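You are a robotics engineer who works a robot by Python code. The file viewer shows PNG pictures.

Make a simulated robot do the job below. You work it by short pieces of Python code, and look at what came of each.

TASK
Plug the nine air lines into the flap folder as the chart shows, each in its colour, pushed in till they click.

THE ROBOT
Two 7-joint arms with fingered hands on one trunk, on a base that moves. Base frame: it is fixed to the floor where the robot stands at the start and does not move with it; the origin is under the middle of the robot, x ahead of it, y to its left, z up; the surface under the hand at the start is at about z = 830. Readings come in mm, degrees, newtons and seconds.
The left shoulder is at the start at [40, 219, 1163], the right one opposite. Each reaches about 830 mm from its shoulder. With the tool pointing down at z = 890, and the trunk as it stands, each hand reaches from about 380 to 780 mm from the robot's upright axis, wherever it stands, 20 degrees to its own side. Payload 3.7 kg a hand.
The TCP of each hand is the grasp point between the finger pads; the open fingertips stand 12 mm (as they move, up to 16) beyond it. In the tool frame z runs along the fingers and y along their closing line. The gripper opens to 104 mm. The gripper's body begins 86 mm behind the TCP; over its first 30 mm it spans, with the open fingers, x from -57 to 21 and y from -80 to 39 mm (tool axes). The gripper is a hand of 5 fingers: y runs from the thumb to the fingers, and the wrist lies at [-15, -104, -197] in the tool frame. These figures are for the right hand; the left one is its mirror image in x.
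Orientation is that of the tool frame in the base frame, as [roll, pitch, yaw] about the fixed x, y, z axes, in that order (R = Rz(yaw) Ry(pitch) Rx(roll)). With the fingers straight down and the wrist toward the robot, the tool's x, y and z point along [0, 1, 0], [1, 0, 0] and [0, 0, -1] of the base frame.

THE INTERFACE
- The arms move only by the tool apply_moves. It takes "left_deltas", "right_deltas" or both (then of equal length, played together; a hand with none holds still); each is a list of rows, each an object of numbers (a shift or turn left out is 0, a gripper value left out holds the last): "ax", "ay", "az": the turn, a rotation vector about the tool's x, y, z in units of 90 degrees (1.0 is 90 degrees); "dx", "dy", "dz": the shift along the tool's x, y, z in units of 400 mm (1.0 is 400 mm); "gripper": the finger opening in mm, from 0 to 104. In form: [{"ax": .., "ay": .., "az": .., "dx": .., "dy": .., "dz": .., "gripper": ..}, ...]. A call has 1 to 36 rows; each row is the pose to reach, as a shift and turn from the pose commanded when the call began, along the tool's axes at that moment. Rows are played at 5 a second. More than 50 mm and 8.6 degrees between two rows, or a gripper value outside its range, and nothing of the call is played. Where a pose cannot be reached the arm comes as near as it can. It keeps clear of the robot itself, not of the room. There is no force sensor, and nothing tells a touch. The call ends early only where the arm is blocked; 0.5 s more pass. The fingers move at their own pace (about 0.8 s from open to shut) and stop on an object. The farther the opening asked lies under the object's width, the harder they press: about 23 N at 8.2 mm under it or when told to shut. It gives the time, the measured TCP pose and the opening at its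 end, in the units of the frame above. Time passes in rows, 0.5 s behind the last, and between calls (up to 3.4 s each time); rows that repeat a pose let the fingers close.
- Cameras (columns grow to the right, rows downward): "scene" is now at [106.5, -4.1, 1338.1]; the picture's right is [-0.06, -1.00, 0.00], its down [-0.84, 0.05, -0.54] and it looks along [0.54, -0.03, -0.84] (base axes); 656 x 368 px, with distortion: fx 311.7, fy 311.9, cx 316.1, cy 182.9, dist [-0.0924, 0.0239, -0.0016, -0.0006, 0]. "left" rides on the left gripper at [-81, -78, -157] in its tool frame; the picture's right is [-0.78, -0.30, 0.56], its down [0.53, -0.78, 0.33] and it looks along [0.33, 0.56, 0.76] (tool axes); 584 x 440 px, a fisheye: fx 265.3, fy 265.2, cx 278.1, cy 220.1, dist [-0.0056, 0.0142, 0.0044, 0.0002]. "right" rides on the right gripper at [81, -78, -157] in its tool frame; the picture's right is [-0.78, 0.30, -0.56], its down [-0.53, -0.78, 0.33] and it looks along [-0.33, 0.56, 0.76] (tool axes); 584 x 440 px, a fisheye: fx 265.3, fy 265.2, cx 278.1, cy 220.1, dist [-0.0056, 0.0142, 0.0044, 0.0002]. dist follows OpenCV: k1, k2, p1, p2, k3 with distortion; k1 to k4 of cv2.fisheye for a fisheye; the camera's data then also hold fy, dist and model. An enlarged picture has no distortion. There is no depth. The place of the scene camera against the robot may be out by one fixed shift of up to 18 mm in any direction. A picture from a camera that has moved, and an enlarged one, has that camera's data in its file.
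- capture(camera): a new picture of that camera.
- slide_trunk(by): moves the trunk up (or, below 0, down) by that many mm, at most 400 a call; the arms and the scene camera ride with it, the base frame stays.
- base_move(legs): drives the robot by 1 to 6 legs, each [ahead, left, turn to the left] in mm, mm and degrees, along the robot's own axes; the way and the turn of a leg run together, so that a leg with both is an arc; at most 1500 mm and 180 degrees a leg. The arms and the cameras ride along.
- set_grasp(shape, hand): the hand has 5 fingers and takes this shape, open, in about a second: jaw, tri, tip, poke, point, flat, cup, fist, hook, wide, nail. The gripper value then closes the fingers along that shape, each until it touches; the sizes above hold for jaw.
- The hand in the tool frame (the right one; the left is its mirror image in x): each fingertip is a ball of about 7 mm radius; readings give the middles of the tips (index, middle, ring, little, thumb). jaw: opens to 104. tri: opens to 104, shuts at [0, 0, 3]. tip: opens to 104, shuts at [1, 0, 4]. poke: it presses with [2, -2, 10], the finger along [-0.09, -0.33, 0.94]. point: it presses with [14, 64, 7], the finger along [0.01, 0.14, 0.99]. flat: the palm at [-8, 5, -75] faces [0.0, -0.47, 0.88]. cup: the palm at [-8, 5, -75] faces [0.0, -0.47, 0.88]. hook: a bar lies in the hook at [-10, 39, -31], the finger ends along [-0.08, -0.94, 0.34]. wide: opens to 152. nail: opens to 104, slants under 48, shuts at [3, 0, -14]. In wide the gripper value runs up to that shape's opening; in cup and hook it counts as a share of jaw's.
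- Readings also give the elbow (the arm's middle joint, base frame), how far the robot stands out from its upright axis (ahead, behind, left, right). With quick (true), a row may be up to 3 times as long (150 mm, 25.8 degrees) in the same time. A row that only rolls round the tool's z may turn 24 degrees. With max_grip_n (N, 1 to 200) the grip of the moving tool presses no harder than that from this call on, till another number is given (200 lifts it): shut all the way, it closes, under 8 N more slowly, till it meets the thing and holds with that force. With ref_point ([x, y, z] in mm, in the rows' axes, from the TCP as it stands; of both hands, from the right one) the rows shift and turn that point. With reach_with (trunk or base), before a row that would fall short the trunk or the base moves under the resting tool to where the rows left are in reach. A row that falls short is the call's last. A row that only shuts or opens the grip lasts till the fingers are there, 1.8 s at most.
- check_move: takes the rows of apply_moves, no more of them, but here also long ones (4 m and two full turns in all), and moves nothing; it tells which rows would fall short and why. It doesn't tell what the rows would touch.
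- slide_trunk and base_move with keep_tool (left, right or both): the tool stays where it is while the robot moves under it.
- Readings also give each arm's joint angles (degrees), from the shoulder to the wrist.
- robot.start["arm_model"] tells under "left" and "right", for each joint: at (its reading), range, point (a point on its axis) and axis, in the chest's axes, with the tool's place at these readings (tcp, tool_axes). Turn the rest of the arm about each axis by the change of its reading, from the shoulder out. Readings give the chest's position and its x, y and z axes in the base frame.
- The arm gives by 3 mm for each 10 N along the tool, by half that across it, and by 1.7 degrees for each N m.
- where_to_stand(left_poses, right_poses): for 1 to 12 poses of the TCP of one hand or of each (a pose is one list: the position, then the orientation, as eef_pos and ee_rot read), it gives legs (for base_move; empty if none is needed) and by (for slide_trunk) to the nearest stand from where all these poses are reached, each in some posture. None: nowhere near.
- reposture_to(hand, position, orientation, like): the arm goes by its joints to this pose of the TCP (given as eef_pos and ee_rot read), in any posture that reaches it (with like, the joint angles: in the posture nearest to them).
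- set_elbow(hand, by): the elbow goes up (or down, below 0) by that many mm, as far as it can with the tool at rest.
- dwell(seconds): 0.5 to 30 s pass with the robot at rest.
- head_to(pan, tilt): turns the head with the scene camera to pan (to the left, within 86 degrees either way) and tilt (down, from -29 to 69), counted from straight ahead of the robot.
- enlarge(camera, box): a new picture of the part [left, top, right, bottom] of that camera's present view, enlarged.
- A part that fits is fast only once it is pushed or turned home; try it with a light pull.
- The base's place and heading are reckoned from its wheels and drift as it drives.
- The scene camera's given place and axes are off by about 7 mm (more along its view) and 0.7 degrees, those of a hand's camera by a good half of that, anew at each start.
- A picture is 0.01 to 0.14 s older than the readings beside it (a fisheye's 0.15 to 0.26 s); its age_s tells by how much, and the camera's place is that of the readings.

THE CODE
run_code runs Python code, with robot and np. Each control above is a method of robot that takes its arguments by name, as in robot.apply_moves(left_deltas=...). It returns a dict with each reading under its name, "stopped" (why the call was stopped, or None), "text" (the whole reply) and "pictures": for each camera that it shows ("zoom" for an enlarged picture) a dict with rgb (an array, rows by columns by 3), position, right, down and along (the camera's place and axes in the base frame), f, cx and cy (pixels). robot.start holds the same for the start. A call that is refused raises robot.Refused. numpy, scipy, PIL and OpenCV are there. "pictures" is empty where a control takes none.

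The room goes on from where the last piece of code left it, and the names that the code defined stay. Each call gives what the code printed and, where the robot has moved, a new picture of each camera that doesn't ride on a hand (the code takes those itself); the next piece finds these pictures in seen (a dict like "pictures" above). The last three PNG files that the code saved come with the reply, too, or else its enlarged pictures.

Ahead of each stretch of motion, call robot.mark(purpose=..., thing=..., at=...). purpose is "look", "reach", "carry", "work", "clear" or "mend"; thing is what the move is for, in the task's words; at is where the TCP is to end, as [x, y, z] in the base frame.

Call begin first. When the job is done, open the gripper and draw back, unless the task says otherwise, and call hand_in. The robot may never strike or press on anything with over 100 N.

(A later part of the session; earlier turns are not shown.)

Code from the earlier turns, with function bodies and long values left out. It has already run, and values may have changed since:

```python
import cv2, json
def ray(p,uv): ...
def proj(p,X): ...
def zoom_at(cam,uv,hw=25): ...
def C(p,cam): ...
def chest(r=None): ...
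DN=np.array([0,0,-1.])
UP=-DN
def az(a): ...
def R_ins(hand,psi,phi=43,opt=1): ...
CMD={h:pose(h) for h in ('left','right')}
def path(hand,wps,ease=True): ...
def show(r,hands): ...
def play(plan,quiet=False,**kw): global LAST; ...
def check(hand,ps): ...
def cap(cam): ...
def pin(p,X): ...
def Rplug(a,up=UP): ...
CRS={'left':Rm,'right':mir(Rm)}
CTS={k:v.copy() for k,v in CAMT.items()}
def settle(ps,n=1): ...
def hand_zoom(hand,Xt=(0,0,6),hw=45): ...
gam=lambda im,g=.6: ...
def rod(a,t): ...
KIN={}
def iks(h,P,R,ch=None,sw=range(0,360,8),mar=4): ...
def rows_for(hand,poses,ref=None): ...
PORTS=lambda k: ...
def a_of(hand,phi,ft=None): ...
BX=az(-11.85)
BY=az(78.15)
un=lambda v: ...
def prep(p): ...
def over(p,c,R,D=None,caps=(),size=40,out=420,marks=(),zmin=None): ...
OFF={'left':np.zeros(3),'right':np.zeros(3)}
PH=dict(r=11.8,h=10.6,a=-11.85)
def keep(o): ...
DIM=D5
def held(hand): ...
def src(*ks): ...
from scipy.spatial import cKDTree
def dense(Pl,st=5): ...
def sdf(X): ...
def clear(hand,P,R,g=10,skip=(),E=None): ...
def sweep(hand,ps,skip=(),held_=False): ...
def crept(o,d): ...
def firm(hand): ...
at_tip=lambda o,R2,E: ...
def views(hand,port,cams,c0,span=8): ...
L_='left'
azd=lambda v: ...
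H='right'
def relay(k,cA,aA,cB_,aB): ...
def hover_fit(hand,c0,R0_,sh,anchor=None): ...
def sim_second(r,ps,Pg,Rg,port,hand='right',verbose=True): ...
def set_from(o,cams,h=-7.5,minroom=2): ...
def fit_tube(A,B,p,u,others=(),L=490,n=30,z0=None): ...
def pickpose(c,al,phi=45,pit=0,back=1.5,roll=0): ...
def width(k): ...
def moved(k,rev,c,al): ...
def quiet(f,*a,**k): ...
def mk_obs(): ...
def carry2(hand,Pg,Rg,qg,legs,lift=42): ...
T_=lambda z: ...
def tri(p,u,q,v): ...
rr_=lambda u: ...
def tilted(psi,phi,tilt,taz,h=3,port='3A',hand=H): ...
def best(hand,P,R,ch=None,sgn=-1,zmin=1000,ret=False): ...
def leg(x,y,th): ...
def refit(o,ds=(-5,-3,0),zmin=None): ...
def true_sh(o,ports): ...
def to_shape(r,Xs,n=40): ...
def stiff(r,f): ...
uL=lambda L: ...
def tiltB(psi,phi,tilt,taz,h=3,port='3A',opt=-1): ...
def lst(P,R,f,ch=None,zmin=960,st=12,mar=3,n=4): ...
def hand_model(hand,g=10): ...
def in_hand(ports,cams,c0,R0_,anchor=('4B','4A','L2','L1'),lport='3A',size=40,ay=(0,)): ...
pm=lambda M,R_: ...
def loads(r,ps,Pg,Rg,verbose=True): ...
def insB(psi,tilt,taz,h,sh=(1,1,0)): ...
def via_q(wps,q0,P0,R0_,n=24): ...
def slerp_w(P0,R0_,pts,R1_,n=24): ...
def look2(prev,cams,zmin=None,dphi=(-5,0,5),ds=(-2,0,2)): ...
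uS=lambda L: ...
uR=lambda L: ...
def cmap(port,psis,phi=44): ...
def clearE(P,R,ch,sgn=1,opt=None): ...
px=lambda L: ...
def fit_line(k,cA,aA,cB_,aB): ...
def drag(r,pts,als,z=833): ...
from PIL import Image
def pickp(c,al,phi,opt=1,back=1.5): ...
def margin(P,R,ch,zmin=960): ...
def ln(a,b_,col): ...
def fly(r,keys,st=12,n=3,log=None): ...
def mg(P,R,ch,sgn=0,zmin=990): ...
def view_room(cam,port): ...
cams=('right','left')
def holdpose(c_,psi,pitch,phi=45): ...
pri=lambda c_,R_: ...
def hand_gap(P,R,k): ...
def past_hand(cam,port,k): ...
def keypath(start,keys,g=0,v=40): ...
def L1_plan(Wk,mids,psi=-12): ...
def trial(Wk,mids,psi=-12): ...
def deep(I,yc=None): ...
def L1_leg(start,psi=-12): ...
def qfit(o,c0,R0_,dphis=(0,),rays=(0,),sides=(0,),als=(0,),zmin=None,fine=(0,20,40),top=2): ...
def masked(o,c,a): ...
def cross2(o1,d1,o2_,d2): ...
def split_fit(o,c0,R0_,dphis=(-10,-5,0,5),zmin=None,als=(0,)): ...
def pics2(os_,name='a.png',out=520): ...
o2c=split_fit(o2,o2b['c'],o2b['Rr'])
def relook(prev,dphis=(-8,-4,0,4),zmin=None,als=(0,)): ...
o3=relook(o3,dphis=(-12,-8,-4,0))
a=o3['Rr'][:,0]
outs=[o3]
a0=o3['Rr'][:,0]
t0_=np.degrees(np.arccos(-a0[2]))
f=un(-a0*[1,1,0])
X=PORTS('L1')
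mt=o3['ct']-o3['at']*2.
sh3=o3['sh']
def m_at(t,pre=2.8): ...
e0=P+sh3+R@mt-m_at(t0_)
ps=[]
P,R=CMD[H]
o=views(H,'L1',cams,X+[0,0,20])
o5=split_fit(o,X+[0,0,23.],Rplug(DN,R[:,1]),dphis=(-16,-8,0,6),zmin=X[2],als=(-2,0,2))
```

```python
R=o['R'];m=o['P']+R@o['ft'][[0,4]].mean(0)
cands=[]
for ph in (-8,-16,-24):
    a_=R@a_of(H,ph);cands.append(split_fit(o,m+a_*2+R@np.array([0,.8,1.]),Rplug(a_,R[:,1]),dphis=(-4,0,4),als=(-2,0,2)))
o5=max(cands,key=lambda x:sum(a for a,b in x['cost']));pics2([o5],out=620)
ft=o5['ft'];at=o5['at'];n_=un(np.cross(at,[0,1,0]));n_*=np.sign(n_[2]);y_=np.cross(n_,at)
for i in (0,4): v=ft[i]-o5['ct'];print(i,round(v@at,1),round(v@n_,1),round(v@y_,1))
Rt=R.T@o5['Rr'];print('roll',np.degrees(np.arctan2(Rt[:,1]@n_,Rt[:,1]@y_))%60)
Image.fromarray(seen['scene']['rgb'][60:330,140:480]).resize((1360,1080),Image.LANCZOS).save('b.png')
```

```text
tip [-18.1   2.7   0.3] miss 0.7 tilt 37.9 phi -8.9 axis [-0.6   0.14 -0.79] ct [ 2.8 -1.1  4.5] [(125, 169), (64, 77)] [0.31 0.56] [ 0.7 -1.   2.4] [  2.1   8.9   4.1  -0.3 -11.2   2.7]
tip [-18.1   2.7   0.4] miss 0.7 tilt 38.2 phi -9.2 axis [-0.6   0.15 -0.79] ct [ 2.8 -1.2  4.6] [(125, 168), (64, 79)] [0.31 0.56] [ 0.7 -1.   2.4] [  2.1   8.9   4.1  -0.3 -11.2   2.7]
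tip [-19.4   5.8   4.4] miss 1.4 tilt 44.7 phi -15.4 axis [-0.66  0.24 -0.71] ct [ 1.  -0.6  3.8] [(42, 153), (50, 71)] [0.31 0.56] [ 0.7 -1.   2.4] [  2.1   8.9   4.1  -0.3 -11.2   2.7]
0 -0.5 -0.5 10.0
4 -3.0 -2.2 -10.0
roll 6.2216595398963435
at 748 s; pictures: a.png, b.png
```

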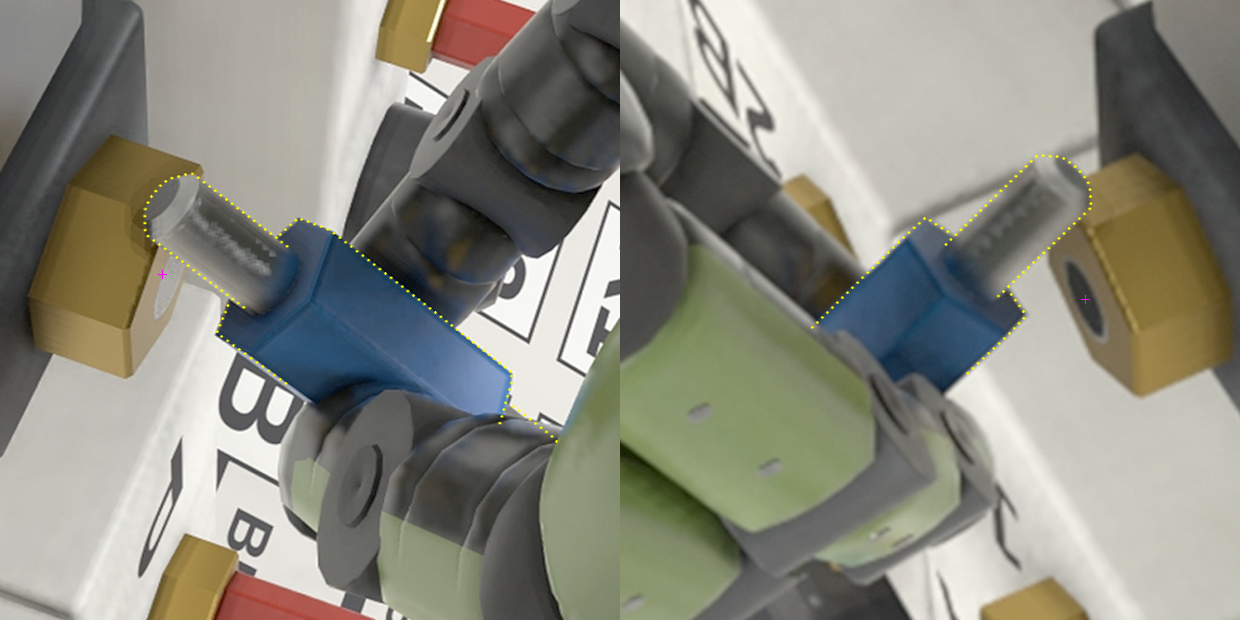

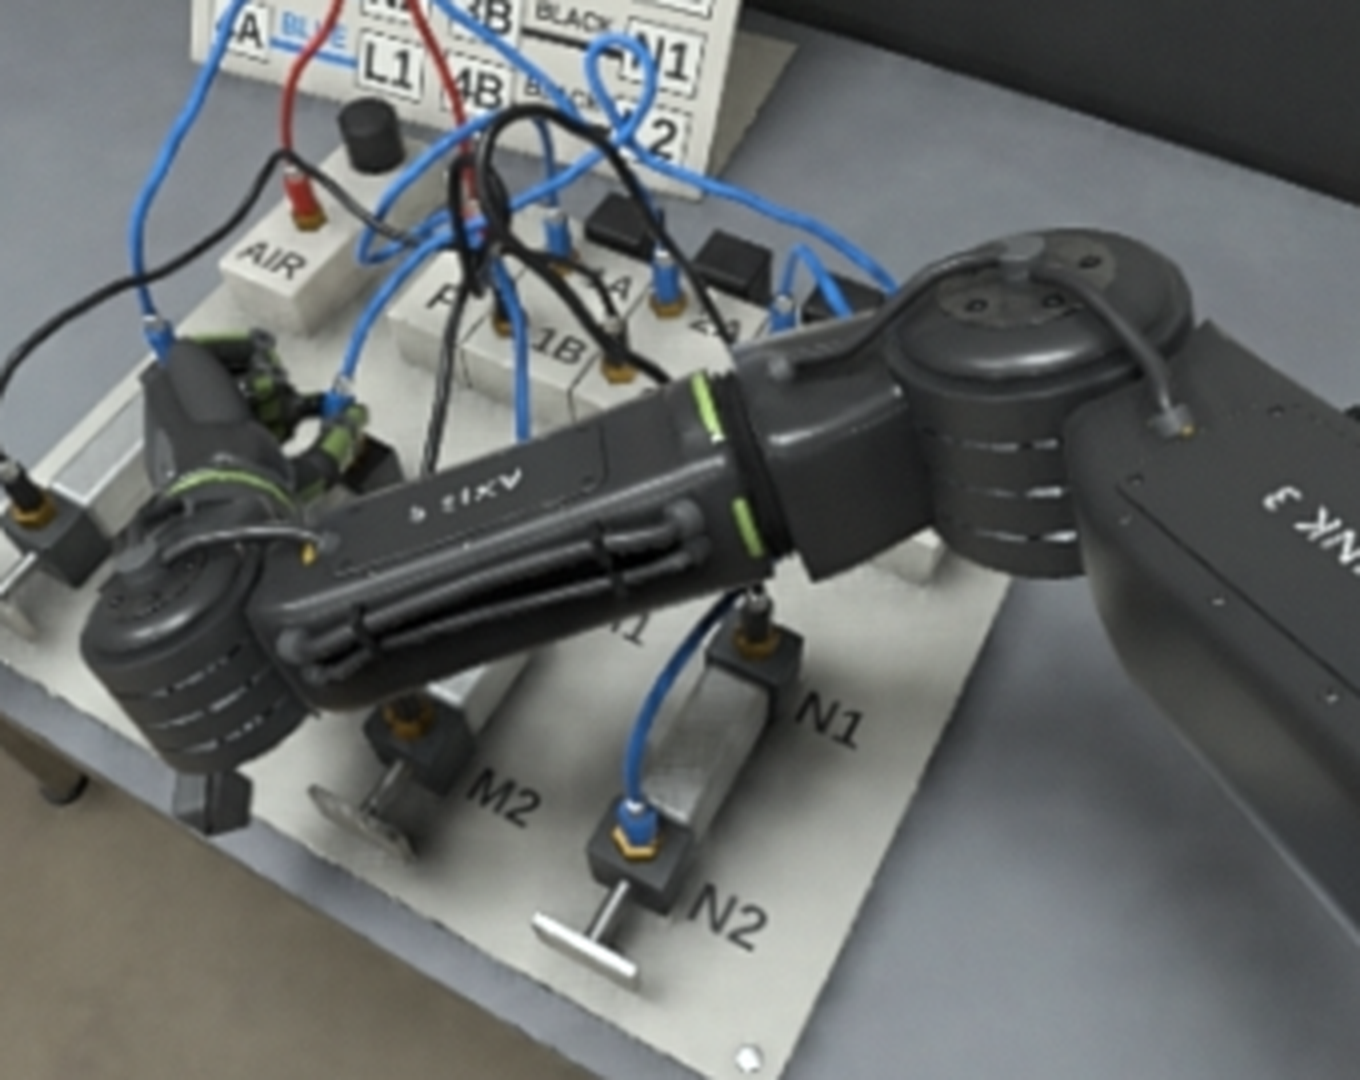

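```python
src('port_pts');print(PH,BX,BY,azd(BX))
P,R0c=CMD[H];X=PORTS('L1');print(azd(R0c[:,2]),np.degrees(np.arcsin(-R0c[2,2])),azd(PORTS('L1')-PORTS('L2')))
for pit,psi in ((29,-12),(38,-8),(38,-4),(42,-4)):
    R=R_ins(H,psi,pit)
    for m_ in (X+[9+18,-8-3,-5.5+23],X+[5,-8,-5.5+29],X+[0,0,15.5]): print(pit,psi,np.round(clear(H,m_-R@np.array([1,-1.2,3.4]),R,8)),end=' ')
    print(int(mg(m_,R,chest(),-1)[0]))
# the fitting's corners as the cameras see them
ims=[]
for v in o5['V']:
    ims.append(over(v,o5['c'],o5['Rr'],out=620,size=34,marks=[X+az(azd(BX)+k)*10.4 for k in range(0,360,60)]+[X+az(azd(BX)-30)*12.6-[0,0,5.5]]))
Image.fromarray(np.hstack(ims)).save('a.png')
```

```text
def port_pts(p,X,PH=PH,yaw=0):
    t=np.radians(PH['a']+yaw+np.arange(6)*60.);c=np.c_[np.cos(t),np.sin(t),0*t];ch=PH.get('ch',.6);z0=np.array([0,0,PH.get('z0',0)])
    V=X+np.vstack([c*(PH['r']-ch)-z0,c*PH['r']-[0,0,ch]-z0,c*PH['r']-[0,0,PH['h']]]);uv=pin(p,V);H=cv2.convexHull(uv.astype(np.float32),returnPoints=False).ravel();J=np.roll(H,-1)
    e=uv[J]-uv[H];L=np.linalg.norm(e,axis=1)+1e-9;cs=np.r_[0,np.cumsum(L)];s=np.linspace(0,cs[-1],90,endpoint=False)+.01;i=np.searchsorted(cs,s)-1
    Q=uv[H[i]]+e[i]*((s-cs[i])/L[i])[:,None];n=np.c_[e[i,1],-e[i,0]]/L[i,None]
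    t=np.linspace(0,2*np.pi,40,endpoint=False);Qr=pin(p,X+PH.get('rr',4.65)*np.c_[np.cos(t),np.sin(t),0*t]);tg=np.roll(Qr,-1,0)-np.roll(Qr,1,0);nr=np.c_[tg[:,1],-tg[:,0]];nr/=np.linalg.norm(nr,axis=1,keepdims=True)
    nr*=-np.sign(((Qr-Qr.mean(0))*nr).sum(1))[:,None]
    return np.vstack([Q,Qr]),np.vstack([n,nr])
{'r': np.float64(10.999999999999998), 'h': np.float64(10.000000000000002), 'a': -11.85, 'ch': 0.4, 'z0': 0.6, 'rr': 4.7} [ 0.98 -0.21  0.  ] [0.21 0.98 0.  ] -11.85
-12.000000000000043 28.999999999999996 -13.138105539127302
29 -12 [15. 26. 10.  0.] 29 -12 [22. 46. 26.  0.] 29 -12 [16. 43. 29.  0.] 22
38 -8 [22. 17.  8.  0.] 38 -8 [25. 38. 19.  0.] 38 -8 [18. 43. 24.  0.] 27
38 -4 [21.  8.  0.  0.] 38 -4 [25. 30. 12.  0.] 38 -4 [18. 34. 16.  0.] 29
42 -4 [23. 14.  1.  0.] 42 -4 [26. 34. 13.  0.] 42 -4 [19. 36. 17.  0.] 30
at 748 s; pictures: a.png
```

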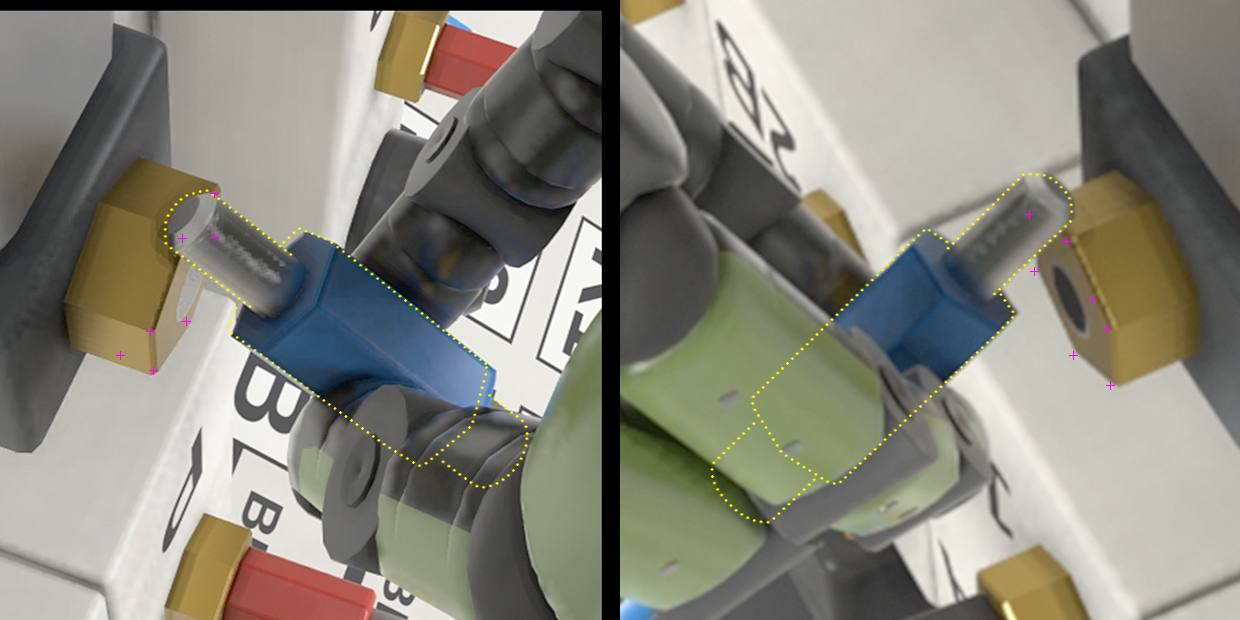

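```python
X=PORTS('L1');outs=[]
robot.mark(purpose='mend',thing='blue air line plug that pivoted in the pinch at port L1',at=[float(v) for v in X+[0,0,30]])
r=robot.set_elbow(hand=H,by=55);LAST=r;show(r,[H])
o6=relook(o5,dphis=(-12,-8,-4,0));outs.append(o6);a0=o6['Rr'][:,0];R=o6['R'];sh6=o6['sh'];mt=o6['ct']-o6['at']*2.
def good2(o): return all(x>.45*y for x,y in o['cost']) and held(H)
def land_now(o,lead=1.5):
    """nose into the bore, the pinch brought over it on the way down"""
    oc=crept(o,-lead);keep(oc);R=o['R'];a_=R@oc['at'];mt_=oc['ct']-oc['at']*2.;lean_=-a_*[1,1,0];ps=[]
    for z_,k in ((2.2,1),(1.6,1),(-.6,1),(-3,.9),(-5,.55),(-6.5,.15),(-7,0)):
        l=lean_*k;ps.append((X+[0,0,z_]+29*(l+UP*np.sqrt(1-l@l))-R@mt_-o['sh']-OFF[H],R,0))
    return ps
if good2(o6) and -a0[2]>.55:
    t0_=np.degrees(np.arccos(-a0[2]));N=np.array([9.7,-8.7,-5.5]);ps=[at_tip(o6,R,E_) for E_ in (o6['tip']+[1,0,7],np.array([0,-4,8.]),np.array([13.5,-9.5,5.5]),np.array([13.5,-9.5,-1]),np.array([12.5,-9.3,-5.5]))]
    side=(-a0*[1,1,0])@az(78)*az(78)
    for k,t in enumerate(np.linspace(t0_,-9,10)[1:]):
        u=(k+1)/9;Rk=R_ins(H,-12+4*u,29+9*u);f=az(-12+4*u);ps.append((X+N+29*(f*np.sin(np.radians(t))+UP*np.cos(np.radians(t))+side*(1-u))-Rk@mt-sh6,Rk,0))
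    Pl=ps[-1][0]+[0,0,10.5]+f*1.;Pc=X+[0,0,4.5]+29*(f*np.sin(np.radians(-2))+UP)-Rk@mt-sh6
    ps+=[ps[-1],(Pl,Rk,0),(Pc*.7+Pl*.3,Rk,0),(Pc,Rk,0)];t=check(H,ps);print(t)
    if 'every row' in t:
        r=play({H:ps});P,R=CMD[H];o=views(H,'L1',cams,X+[0,0,22]);a_=R@a_of(H,38);m=o['P']+R@mt
        o7=split_fit(o,m+a_*2,Rplug(a_,R[:,1]),dphis=(-30,-20,-12,-6,0,6));outs.append(o7)
        if good2(o7) and -o7['Rr'][2,0]>np.cos(np.radians(17)) and np.linalg.norm(o7['tip'][:2])<10:
            r=play({H:land_now(o7)});o=views(H,'L1',cams,X+[0,0,18]);o8=split_fit(o,X+[0,0,23.],Rplug(DN,R[:,1]),dphis=(-16,-8,0,6),zmin=X[2],als=(-3,0,2));outs.append(o8)
pics2(outs,out=480)
```

```text
right t 749.0 pos [410.2  67.7 907.9] err [ 0.5  -1.13 -0.5 ] rot err 0.16 gap 7.1 q [  79.   -6. -116.   85.   12.  -84.   44.] elbow [355.3, -232.2, 1147.4] chest z 1218.1
tip [-16.5   0.8   0.5] miss 0.7 tilt 34.1 phi -5.0 axis [-0.56  0.07 -0.83] ct [ 1.5 -1.   4.3] [(137, 162), (60, 71)] [0.3  0.58] [ 0.7 -0.9  2.3] [ 2.1  8.9  4.1 -0.1 -9.1  1.5]
every row is in reach
right 
right t 753.6 pos [412.3  68.1 917.9] err [ 2.92 -1.8  -0.25] rot err 0.25 gap 7.5 q [  76.    2. -106.   91.   12.  -77.   36.] elbow [370.0, -270.6, 1139.0] chest z 1217.7
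tip [-7.1  2.5  5.5] miss 0.5 tilt 20.6 phi 17.9 axis [-0.33  0.13 -0.94] ct [ 0.7 -1.   7.8] [(121, 190), (69, 84)] [0.42 0.69] [ 1.5 -1.8  2.4] [  1.4   9.    4.   -0.2 -11.1   2.8]
at 754 s; pictures: scene, a.png
```

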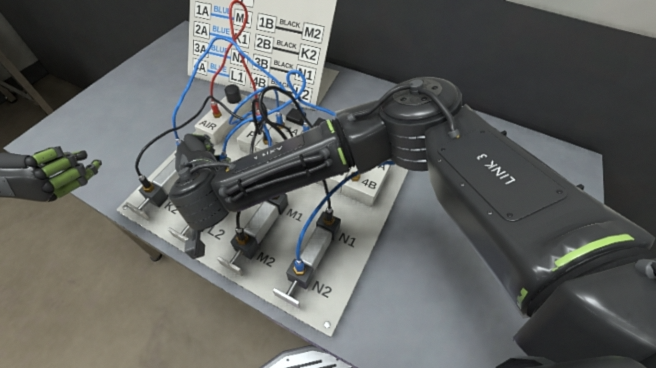

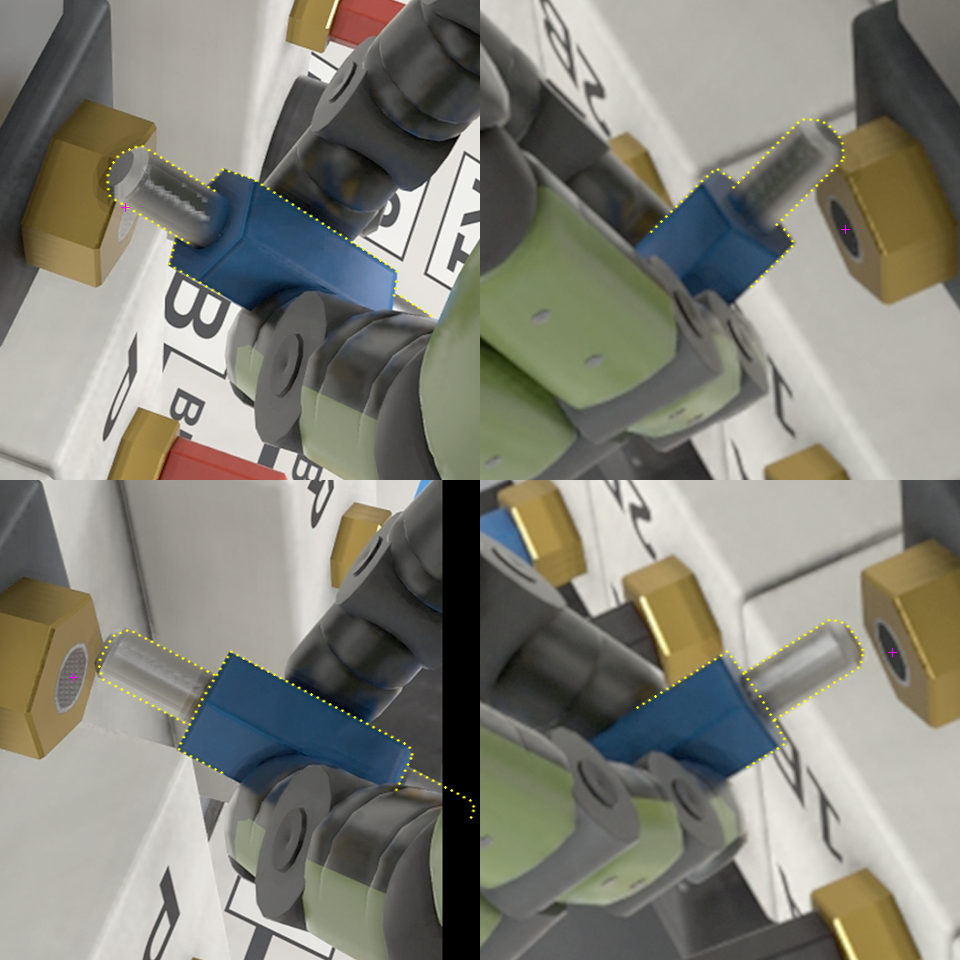

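```python
X=PORTS('L1');psis=(-28,-20,-12,-6,0);print(psis)
for pit in (14,18,22,26,30):
    out=[]
    for psi in psis:
        R=R_ins(H,psi,pit);cl=[np.round(clear(H,X+[0,0,z_]-R@np.array([1,-1.2,3.4]),R,8)[:3]).astype(int).tolist() for z_ in (22,13)];out.append(cl)
    print(pit,out)
R=R_ins(H,-10,20);S=hand_model(H,8);Xs=X+[0,0,13]-R@np.array([1,-1.2,3.4])+S[:,:3]@R.T;d=sdf(Xs)-S[:,3]
for i in np.argsort(d)[:4]: print(S[i],Xs[i].round(),round(d[i],1))
print(PORTS('L2'),PORTS('M2'))
ft=o7['ft'];at=o7['at'];n_=un(np.cross(at,[0,1,0]));n_*=np.sign(n_[2]);y_=np.cross(n_,at)
for i in (0,4): v=ft[i]-o7['ct'];print(i,round(v@at,1),round(v@n_,1),round(v@y_,1))
print(at)
```

```text
(-28, -20, -12, -6, 0)
14 [[[11, 55, 43], [6, 55, 45]], [[14, 49, 50], [5, 45, 49]], [[-5, 29, 30], [-5, 25, 27]], [[-17, 16, 14], [-17, 10, 11]], [[-26, 6, 0], [-26, -1, -4]]]
18 [[[14, 57, 43], [11, 56, 44]], [[19, 51, 50], [10, 47, 49]], [[-1, 33, 30], [-3, 28, 27]], [[-12, 22, 15], [-15, 15, 12]], [[-17, 13, 1], [-24, 5, -3]]]
22 [[[20, 60, 44], [12, 58, 44]], [[20, 55, 49], [12, 49, 48]], [[7, 38, 30], [2, 32, 27]], [[-1, 28, 16], [-8, 21, 12]], [[-4, 21, 3], [-13, 13, -2]]]
26 [[[22, 63, 45], [13, 61, 44]], [[21, 59, 49], [13, 52, 47]], [[17, 44, 31], [10, 37, 27]], [[11, 36, 18], [3, 28, 13]], [[9, 26, 6], [0, 21, 0]]]
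30 [[[23, 64, 45], [14, 64, 45]], [[22, 63, 50], [14, 56, 46]], [[22, 50, 33], [13, 43, 27]], [[22, 39, 20], [13, 35, 14]], [[22, 26, 9], [13, 26, 3]]]
[  84.  -84. -168.   24.] [214.  19. 878.] -5.4
[  1.  19. -16.   9.] [400.  90. 904.] 10.6
[  70.  -90. -175.   12.] [211.  13. 894.] 16.3
[  1.67  23.67 -24.67   9.  ] [393.  96. 907.] 17.2
[307.83  92.33 884.57] [280.62 -24.22 884.57]
0 0.3 -3.8 10.0
4 -3.2 -4.5 -9.9
[0.95 0.08 0.31]
at 754 s; pictures: none, as the robot has not moved
```

```python
outs=[];oa=relook(o7,dphis=(-14,-9,-4,0));outs.append(oa)
if good2(oa) and oa['phi']>-8:
    R=R_ins(H,-15,22.5);a_=R@oa['at'];sd=np.arcsin(a_@az(75));Q=rod(az(-15),sd)
    if abs((Q@a_)@az(75))>abs(a_@az(75)): Q=Q.T
    R=Q@R;p=at_tip(crept(oa,-1.5),R,np.array([0,0,4.]));cl=clear(H,p[0]+oa['sh']-[0,0,12],R,8);print(np.round(cl),(R@oa['at']).round(2))
    if cl[0]>4:
        ps=settle(path(H,[p+(6,)]));robot.mark(purpose='carry',thing='blue air line plug into the mouth of port L1',at=[float(v) for v in p[0]-[0,0,8]])
        r=play({H:ps});ob=relook(oa,dphis=(-12,-8,-4,0));outs.append(ob)
        if good2(ob) and -ob['Rr'][2,0]>np.cos(np.radians(22)) and np.linalg.norm(ob['tip'][:2])<10:
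            rate=(oa['phi']-ob['phi'])/max(ob['t']-r['time']+2.2,2.);print('rate',rate)
            r=play({H:land_now(ob,lead=float(np.clip(rate*1.1,0,4)))});R=CMD[H][1];o=views(H,'L1',cams,X+[0,0,18]);o8=split_fit(o,X+[0,0,23.],Rplug(DN,R[:,1]),dphis=(-24,-16,-8,0,6),zmin=X[2],als=(-3,0,2));outs.append(o8)
pics2(outs,out=480)
```

```text
tip [-14.4   1.4   7.3] miss 0.7 tilt 34.5 phi 3.5 axis [-0.56  0.08 -0.82] ct [ 1.7 -0.8  7.5] [(103, 162), (65, 75)] [0.37 0.68] [ 1.3 -1.9  1.9] [  1.4   9.    4.   -0.2 -11.1   2.8]
[ 9. 40. 33.  0.] [-0.32  0.08 -0.95]
right t 758.7 pos [418.3  67.2 915.9] err [ 1.64 -2.01 -0.5 ] rot err 0.19 gap 8.1 q [  69.   -5. -107.   81.   -1.  -89.   32.] elbow [338.4, -242.6, 1099.9] chest z 1219.4
tip [-4.8  2.8  5.3] miss 0.6 tilt 29.8 phi -7.3 axis [-0.48  0.14 -0.87] ct [ 3.2 -0.1  7.6] [(146, 174), (63, 68)] [0.33 0.68] [ 0.6 -1.1  2.6] [  2.5  10.2   3.3   0.2 -11.9   2.7]
at 759 s; pictures: scene, a.png
```

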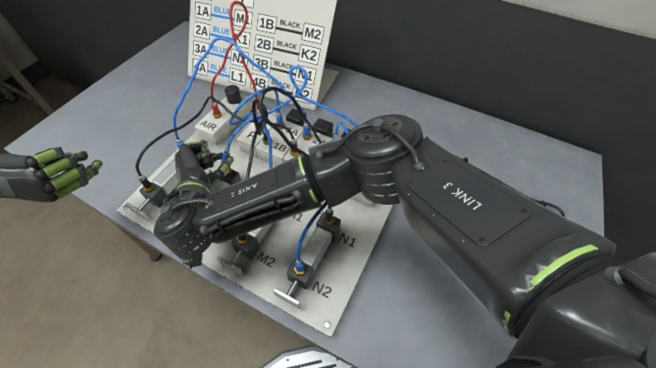

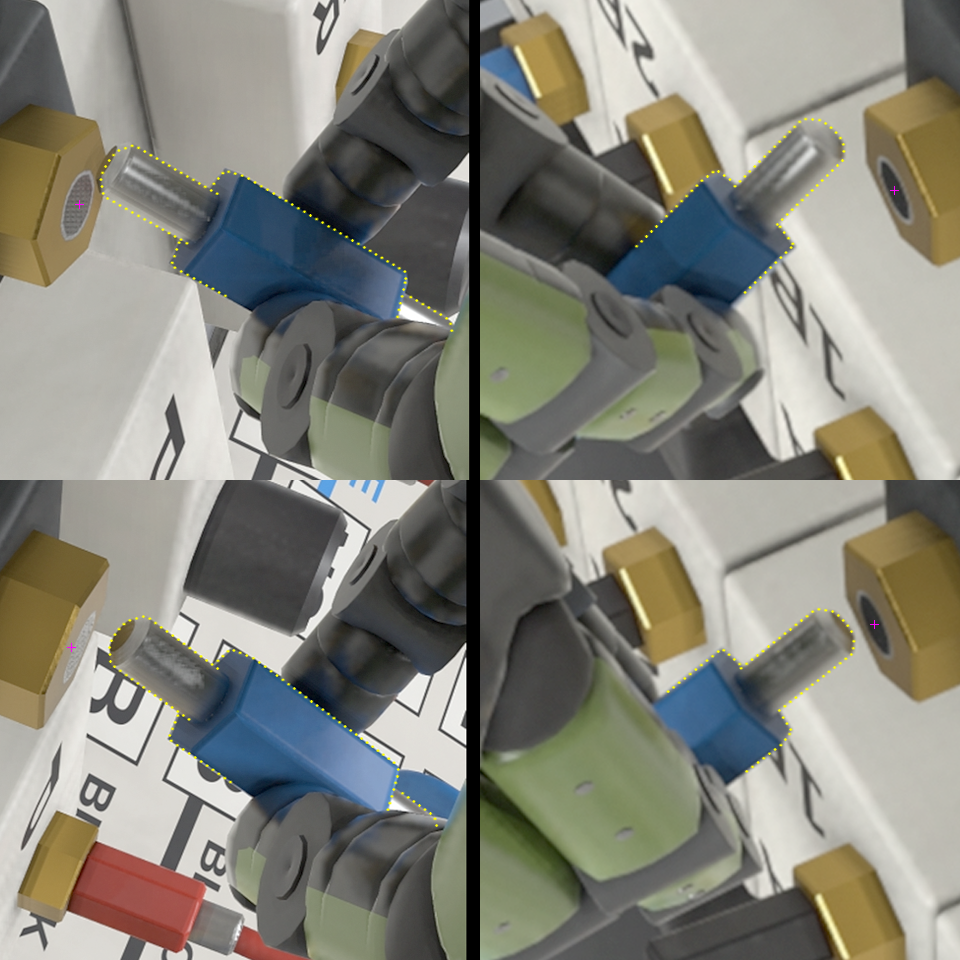

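```python
oc=relook(ob,dphis=(-10,-6,-3,0));X=PORTS('L1')
bS=cap('scene');bL=cap('left');bR=cap('right')
zS=zoom_at('scene',proj(C(bS,'scene'),X+[60,-20,90]),62);zL=zoom_at('left',proj(C(bL,'left'),X+[50,-10,80]),80)
pS=prep(C(zS,'scene'));pL=prep(C(zL,'left'))
ims=[]
for p in (pS,pL):
    im=cv2.resize(p['rgb'],None,fx=1.5,fy=1.5,interpolation=cv2.INTER_CUBIC);im=gam(im,.8)
    for s_ in (23,43,63,83):
        u=pin(p,(oc['c']-oc['Rr'][:,0]*s_)[None])[0]*1.5;cv2.drawMarker(im,(int(u[0]),int(u[1])),(255,0,255),0,10,1)
    ims.append(im)
Image.fromarray(ims[0]).save('a.png');Image.fromarray(ims[1]).save('b.png');print(oc['c'],[i.shape for i in ims])
```

```text
tip [-8.7  5.   7.3] miss 0.8 tilt 39.9 phi -17.3 axis [-0.6   0.22 -0.77] ct [4.2 0.1 7.2] [(127, 156), (63, 78)] [0.33 0.7 ] [ 0.7 -1.5  2.8] [  2.5  10.2   3.3   0.2 -11.9   2.7]
[422.19  66.52 912.55] [(560, 984, 3), (876, 876, 3)]
at 763 s; pictures: a.png, b.png
```

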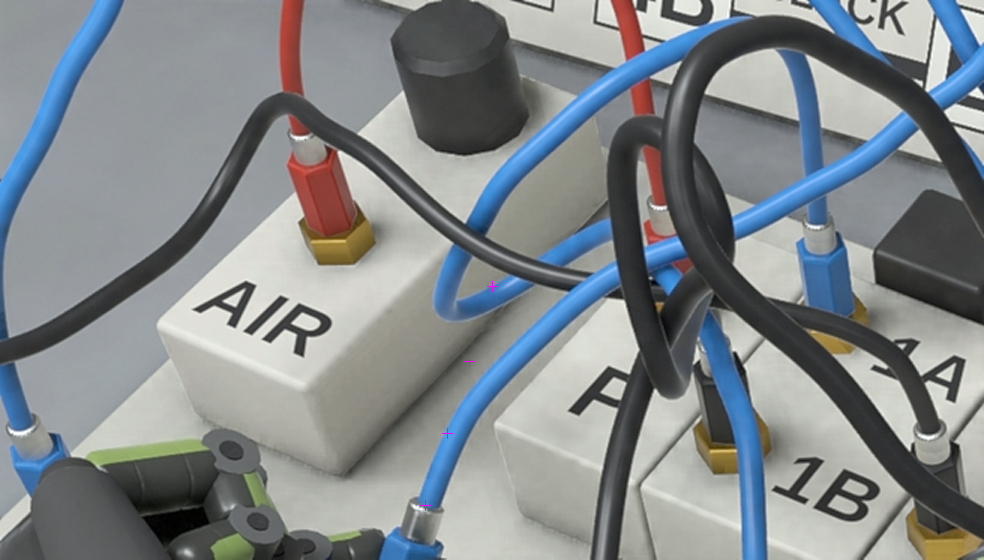

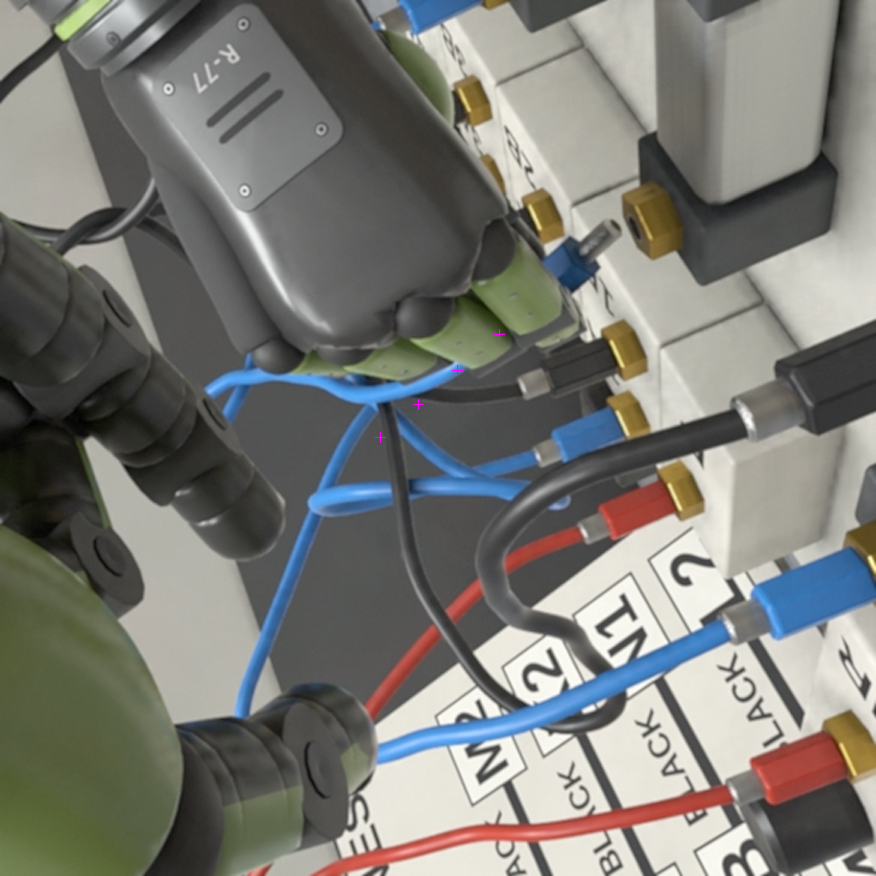

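```python
us=np.array([(425,505),(440,462),(460,425),(490,385),(520,350),(560,310),(600,280),(660,252),(740,225),(830,180),(900,130)])/1.5
ul=np.array([(470,362),(440,378),(405,392),(370,395),(335,387),(290,379),(240,378),(205,392)])/1.5;U=dense(np.c_[ul,np.zeros(len(ul))],.5)[:,:2];TB=[]
for u in us:
    d=ray(pS,u);L=pS['position']+np.linspace(520,760,700)[:,None]*d;e=cKDTree(U).query(proj(pL,L))[0];i=e.argmin();print(u.round(),L[i].round(),round(e[i],1));TB.append(L[i])
print('tail',(oc['c']-oc['Rr'][:,0]*23).round(),'miss in scene px',pin(pS,(oc['c']-oc['Rr'][:,0]*23)[None])*1.5)
print(hand_model(L_,22).round().astype(int).tolist())
print(KIN[L_]['wt'],CTS[L_],CRS[L_].round(2))
```

```text
[283. 337.] [433.  59. 934.] 23.9
[293. 308.] [443.  58. 940.] 4.5
[307. 283.] [450.  54. 947.] 0.2
[327. 257.] [458.  47. 956.] 0.1
[347. 233.] [464.  40. 964.] 0.1
[373. 207.] [468.  28. 977.] 0.0
[400. 187.] [468.  15. 991.] 0.1
[440. 168.] [476.   2. 996.] 0.1
[493. 150.] [492. -12. 993.] 0.2
[553. 120.] [ 505.  -32. 1001.] 0.2
[600.  87.] [ 513.  -48. 1014.] 0.0
tail [436.  61. 930.] miss in scene px [[425.98 505.12]]
[[-1, 26, -16, 9], [-2, 31, -25, 9], [-2, 35, -33, 9], [-3, 40, -42, 9], [-3, 40, -42, 11], [-4, 36, -54, 11], [-6, 32, -65, 11], [-7, 29, -76, 11], [-8, 25, -88, 11], [0, -28, -18, 10], [0, -34, -30, 10], [0, -40, -42, 10], [0, -40, -42, 13], [0, -42, -56, 14], [0, -43, -71, 16], [0, -45, -85, 17], [8, -2, -49, 9], [9, 9, -48, 9], [10, 19, -47, 9], [10, 30, -46, 9], [10, 30, -46, 11], [10, 28, -58, 11], [10, 26, -69, 11], [10, 24, -80, 11], [10, 22, -92, 11], [24, -2, -54, 9], [25, 9, -53, 9], [27, 19, -52, 9], [28, 30, -51, 9], [28, 30, -51, 11], [28, 28, -62, 11], [28, 26, -74, 11], [28, 24, -86, 11], [28, 22, -97, 11], [39, -2, -59, 9], [41, 9, -58, 9], [44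, 19, -57, 9], [46, 30, -56, 9], [46, 30, -56, 11], [46, 28, -68, 11], [46, 26, -79, 11], [46, 24, -90, 11], [46, 22, -102, 11], [36, 12, -100, 21], [33, -7, -111, 21], [30, -26, -121, 21], [28, -45, -132, 21], [16, 12, -100, 21], [16, -7, -111, 21], [16, -26, -121, 21], [16, -45, -132, 21], [-2, 12, -100, 21], [0, -7, -111, 21], [3, -26, -121, 21], [5, -45, -132, 21], [15, -55, -140, 38], [15, -80, -170, 42], [15, -104, -197, 55], [-84, -84, -168, 24], [-70, -90, -175, 12], [-58, -92, -179, 12], [-45, -95, -182, 12], [-32, -98, -186, 12], [-20, -100, -190, 12]]
[  15.   -104.51 -197.21] [ -81.  -78. -157.] [[-0.78  0.53  0.33]
 [-0.29 -0.78  0.56]
 [ 0.56  0.33  0.76]]
at 763 s; pictures: none, as the robot has not moved
```

```python
TUBE=dense(np.array([oc['c'],oc['c']-oc['Rr'][:,0]*23,[443.5,57.5,939.5],[450,54,947],[457.5,47.5,956],[464,40,965],[468,28,977],[470,15,989],[477,2,995],[492,-12,996],[505,-32,1002]]),1.)
def Sw(h,P,R,g): S=hand_model(h,g);return np.c_[P+S[:,:3]@R.T,S[:,3]]
def right_S(P,R,E=np.array([345,-245,1120.])):
    W=P+R@KIN[H]['wt'];return np.vstack([Sw(H,P,R,8),[np.r_[W+(E-W)*t,50] for t in np.linspace(.1,1,7)]])
def gap(A,B): return (np.linalg.norm(A[:,None,:3]-B[None,:,:3],axis=2)-A[:,3,None]-B[None,:,3]).min()
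def lmargin(P,R,ch=None):
    S=[min((q-KIN[L_]['rg'][:,0]).min(),(KIN[L_]['rg'][:,1]-q).min()) for q,E in iks(L_,P,R,ch,sw=range(0,360,20)) if E[2]>1000 and q[5]>0];return max(S) if S else 0
def sight(cam,A):
    m=99
    for z_ in (1,12):
        T=X+[0,0,z_];L=T+(cam-T)*np.linspace(.04,.8,90)[:,None];m=min(m,(np.linalg.norm(L[:,None]-A[None,:,:3],axis=2)-A[None,:,3]).min())
    return m
print('final hold');RF_=R_ins(H,-14,26);PF_=X+[0,0,26]-RF_@np.array([1.5,-1,4]);SR=right_S(PF_,RF_);RF_=DIM['rf'];res=[]
for dz in (85,100):
  for psi in (-20,-35,-50,-65):
    for pit in (30,40,50,60):
        R=R_ins(L_,psi,pit);P=X+[0,0,26+dz]+az(psi)*2;A=Sw(L_,P,R,2);cam=P+R@CTS[L_]
        print(dz,psi,pit,'gap %d'%gap(A,SR),'arch %d'%clear(L_,P,R,2)[2],'reach %d'%lmargin(P,R),'sight %d %d'%(sight(cam,np.vstack([SR,A[:50]])),view_room(cam,'L1')))
print('catch');SR=right_S(*CMD[H])
for s_ in (55,65,75):
  for psi in (-20,-35,-50):
    for pit in (40,50,60,70):
        R=R_ins(L_,psi,pit);P=TUBE[s_]+R[:,2]*10;A=Sw(L_,P,R,24);T=un(TUBE[s_+3]-TUBE[s_-3])
        tg=(cKDTree(TUBE[20:]).query(A[:,:3])[0]-A[:,3]-3).min()
        print(s_,psi,pit,'gap %d'%gap(A,SR),'arch %d'%clear(L_,P,R,24)[2],'tube %d'%tg,'reach %d'%lmargin(P,R),(R.T@T).round(2))
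```

```text
final hold
85 -20 30 gap 9 arch 61 reach 60 sight -8 46
85 -20 40 gap 17 arch 62 reach 55 sight -9 49
85 -20 50 gap 21 arch 60 reach 48 sight -7 54
85 -20 60 gap 24 arch 58 reach 48 sight -6 58
85 -35 30 gap 7 arch 50 reach 47 sight -4 13
85 -35 40 gap 18 arch 57 reach 44 sight -7 23
85 -35 50 gap 24 arch 55 reach 39 sight -7 32
85 -35 60 gap 27 arch 53 reach 32 sight -7 40
85 -50 30 gap 4 arch 47 reach 26 sight 0 0
85 -50 40 gap 14 arch 51 reach 26 sight -2 3
85 -50 50 gap 23 arch 50 reach 24 sight -2 16
85 -50 60 gap 27 arch 48 reach 20 sight -1 25
85 -65 30 gap 6 arch 41 reach 0 sight 5 10
85 -65 40 gap 13 arch 45 reach 0 sight 4 0
85 -65 50 gap 20 arch 45 reach 0 sight 3 5
85 -65 60 gap 24 arch 44 reach 0 sight 4 19
100 -20 30 gap 23 arch 66 reach 59 sight -8 47
100 -20 40 gap 29 arch 66 reach 55 sight -6 52
100 -20 50 gap 32 arch 63 reach 47 sight -7 57
100 -20 60 gap 35 arch 56 reach 48 sight -7 60
100 -35 30 gap 20 arch 60 reach 47 sight -5 18
100 -35 40 gap 31 arch 61 reach 43 sight -7 27
100 -35 50 gap 35 arch 60 reach 38 sight -6 36
100 -35 60 gap 38 arch 59 reach 32 sight -7 43
100 -50 30 gap 18 arch 57 reach 26 sight -1 -1
100 -50 40 gap 27 arch 56 reach 26 sight -3 9
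100 -50 50 gap 34 arch 56 reach 23 sight -2 20
100 -50 60 gap 38 arch 55 reach 19 sight -1 29
100 -65 30 gap 18 arch 48 reach 0 sight 4 2
100 -65 40 gap 24 arch 51 reach 0 sight 3 -2
100 -65 50 gap 31 arch 51 reach 0 sight 3 10
100 -65 60 gap 35 arch 51 reach 0 sight 4 23
catch
55 -20 40 gap 6 arch 7 tube 14 reach 52 [0.96 0.26 0.1 ]
55 -20 50 gap 18 arch 6 tube 14 reach 48 [ 0.96  0.26 -0.07]
55 -20 60 gap 31 arch 5 tube 12 reach 43 [ 0.94  0.26 -0.24]
55 -20 70 gap 42 arch 3 tube 4 reach 36 [ 0.88  0.26 -0.39]
55 -35 40 gap 4 arch 0 tube 15 reach 41 [0.99 0.08 0.13]
55 -35 50 gap 19 arch -1 tube 15 reach 36 [ 1.    0.08 -0.04]
55 -35 60 gap 34 arch -2 tube 15 reach 32 [ 0.97  0.08 -0.21]
55 -35 70 gap 40 arch -3 tube 9 reach 14 [ 0.92  0.08 -0.38]
55 -50 40 gap 0 arch -6 tube 15 reach 0 [ 0.98 -0.12  0.13]
55 -50 50 gap 16 arch -7 tube 15 reach 0 [ 0.99 -0.12 -0.04]
55 -50 60 gap 30 arch -7 tube 15 reach 0 [ 0.97 -0.12 -0.22]
55 -50 70 gap 35 arch -7 tube 15 reach 0 [ 0.92 -0.12 -0.38]
65 -20 40 gap 14 arch 0 tube 13 reach 51 [0.93 0.36 0.06]
65 -20 50 gap 27 arch 0 tube 12 reach 47 [ 0.93  0.36 -0.1 ]
65 -20 60 gap 40 arch -1 tube 12 reach 42 [ 0.9   0.36 -0.26]
65 -20 70 gap 51 arch -2 tube 6 reach 34 [ 0.84  0.36 -0.41]
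65 -35 40 gap 13 arch -6 tube 15 reach 41 [0.98 0.18 0.12]
65 -35 50 gap 29 arch -7 tube 15 reach 35 [ 0.98  0.18 -0.05]
65 -35 60 gap 44 arch -8 tube 14 reach 30 [ 0.96  0.18 -0.22]
65 -35 70 gap 50 arch -8 tube 11 reach 0 [ 0.9   0.18 -0.39]
65 -50 40 gap 10 arch -8 tube 15 reach 0 [ 0.99 -0.01  0.14]
65 -50 50 gap 26 arch -8 tube 15 reach 0 [ 1.   -0.01 -0.04]
65 -50 60 gap 40 arch -8 tube 15 reach 0 [ 0.98 -0.01 -0.21]
65 -50 70 gap 45 arch -10 tube 15 reach 0 [ 0.93 -0.01 -0.38]
75 -20 40 gap 22 arch -3 tube 11 reach 50 [ 0.84  0.54 -0.07]
75 -20 50 gap 35 arch -4 tube 10 reach 47 [ 0.81  0.54 -0.22]
75 -20 60 gap 48 arch -5 tube 9 reach 41 [ 0.76  0.54 -0.36]
75 -20 70 gap 59 arch -6 tube 8 reach 33 [ 0.69  0.54 -0.48]
75 -35 40 gap 23 arch -9 tube 13 reach 41 [0.92 0.4  0.02]
75 -35 50 gap 39 arch -10 tube 13 reach 36 [ 0.91  0.4  -0.14]
75 -35 60 gap 54 arch -11 tube 12 reach 29 [ 0.87  0.4  -0.29]
75 -35 70 gap 59 arch -10 tube 12 reach 0 [ 0.81  0.4  -0.44]
75 -50 40 gap 20 arch -6 tube 15 reach 0 [0.97 0.23 0.08]
75 -50 50 gap 35 arch -10 tube 14 reach 0 [ 0.97  0.23 -0.09]
75 -50 60 gap 50 arch -14 tube 14 reach 0 [ 0.94  0.23 -0.25]
75 -50 70 gap 54 arch -9 tube 14 reach 0 [ 0.88  0.23 -0.41]
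at 763 s; pictures: none, as the robot has not moved
```

```python
print('1A loop',tri(pS,np.array((445,300))/1.5,pL,np.array((560,500))/1.5))
dR=np.array([-20,4,10.]);PR,RR=CMD[H];RR2=R_ins(H,-14,25);mt=np.array([1.5,-1,3.5]);PR2=PR+RR@mt+dR-RR2@mt
RLc=R_ins(L_,-27,55);Pc=TUBE[56]+dR*.9+RLc[:,2]*10;Ppre=Pc-RLc[:,2]*34
lps=settle(keypath(CMD[L_],[(np.array([335,175,1045.]),R_ins(L_,-20,38)),(Ppre+[-16,22,22],R_ins(L_,-26,52)),(Ppre,RLc)],g=30,v=32));n=len(lps)
rps=path(H,[(PR2,RR2,0,6)]);rps+=[rps[-1]]*(n-len(rps))
print(n,[int(gap(Sw(L_,l[0]+OFF[L_],l[1],30),right_S(r_[0],r_[1]))) for l,r_ in zip(lps+[(Pc,RLc,30)],rps+rps[-1:])]);sweep(L_,lps+[(Pc,RLc,30)]);sweep(H,rps[:5])
def check2(plan): return robot.check_move(**{h+'_deltas':rows_for(h,v,CMD[h]) for h,v in plan.items()})['text'].split('fingertips')[0]
print(Pc,Ppre)
```

```text
1A loop (array([500.65,  82.94, 932.51]), np.float64(6.2102809864819335))
10 [87, 68, 49, 31, 22, 22, 25, 31, 33, 33, 26]
hard  99 99 99 99 99 99 99 99 99 99 79
plugs 99 99 99 99 99 99 99 99 99 99 82
arch  85 88 84 78 71 63 56 55 43 43 19
tips  69 70 68 66 63 57 58 52 33 33 16
hard  23 29 34 40 40
plugs 53 56 60 63 63
arch  43 45 48 51 51
tips  64 68 71 75 75
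[442.66  50.19 954.47] [425.28  59.04 982.32]
at 763 s; pictures: none, as the robot has not moved
```

```python
lps=[(P-OFF[L_],R,g) for P,R,g in lps];t=check2({L_:lps,H:rps});print(t)
if 'every row' in t:
    robot.mark(purpose='mend',thing='blue air line tube, to steady it above port L1',at=[float(v) for v in Pc])
    r=play({L_:lps,H:rps},max_grip_n=200);print(firm(H))
bS=cap('scene');bL=cap('left');Pl,Rl=CMD[L_]
zS=zoom_at('scene',proj(C(bS,'scene'),Pc),50);zL=hand_zoom(L_,(0,0,20),70);pS=prep(C(zS,'scene'));pL=prep(C(zL,'left'))
ims=[]
for p in (pS,pL):
    im=cv2.resize(p['rgb'],None,fx=1.5,fy=1.5,interpolation=cv2.INTER_CUBIC);im=gam(im,.8)
    for Xm in [TUBE[s_]+dR for s_ in (23,40,56,70)]:
        u=pin(p,Xm[None])[0]*1.5;cv2.drawMarker(im,(int(u[0]),int(u[1])),(255,0,255),0,10,1)
    ims.append(im)
Image.fromarray(ims[0]).save('a.png');Image.fromarray(ims[1]).save('b.png');Image.fromarray(hand_zoom(H,(8,0,6),50)['rgb']).save('c.png')
```

```text
every row is in reach
left 
left t 766.8 pos [426.7  55.3 984.2] err [ 2.12 -0.74  1.88] rot err 0.28 gap 30.5 q [ 68.  26. -61.  67. -69.  83.  59.] elbow [87.7, 211.6, 1119.0] chest z 1216.5
right t 766.8 pos [399.1  72.6 926.3] err [ 2.35 -0.53 -0.22] rot err 0.33 gap 5.6 q [  65.   -5. -100.   84.   -4.  -91.   26.] elbow [333.4, -246.2, 1081.2] chest z 1216.5
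tips [  1.2  10.9   5.5   0.8 -12.1   3. ]
True
at 768 s; pictures: scene, a.png, b.png, c.png
```

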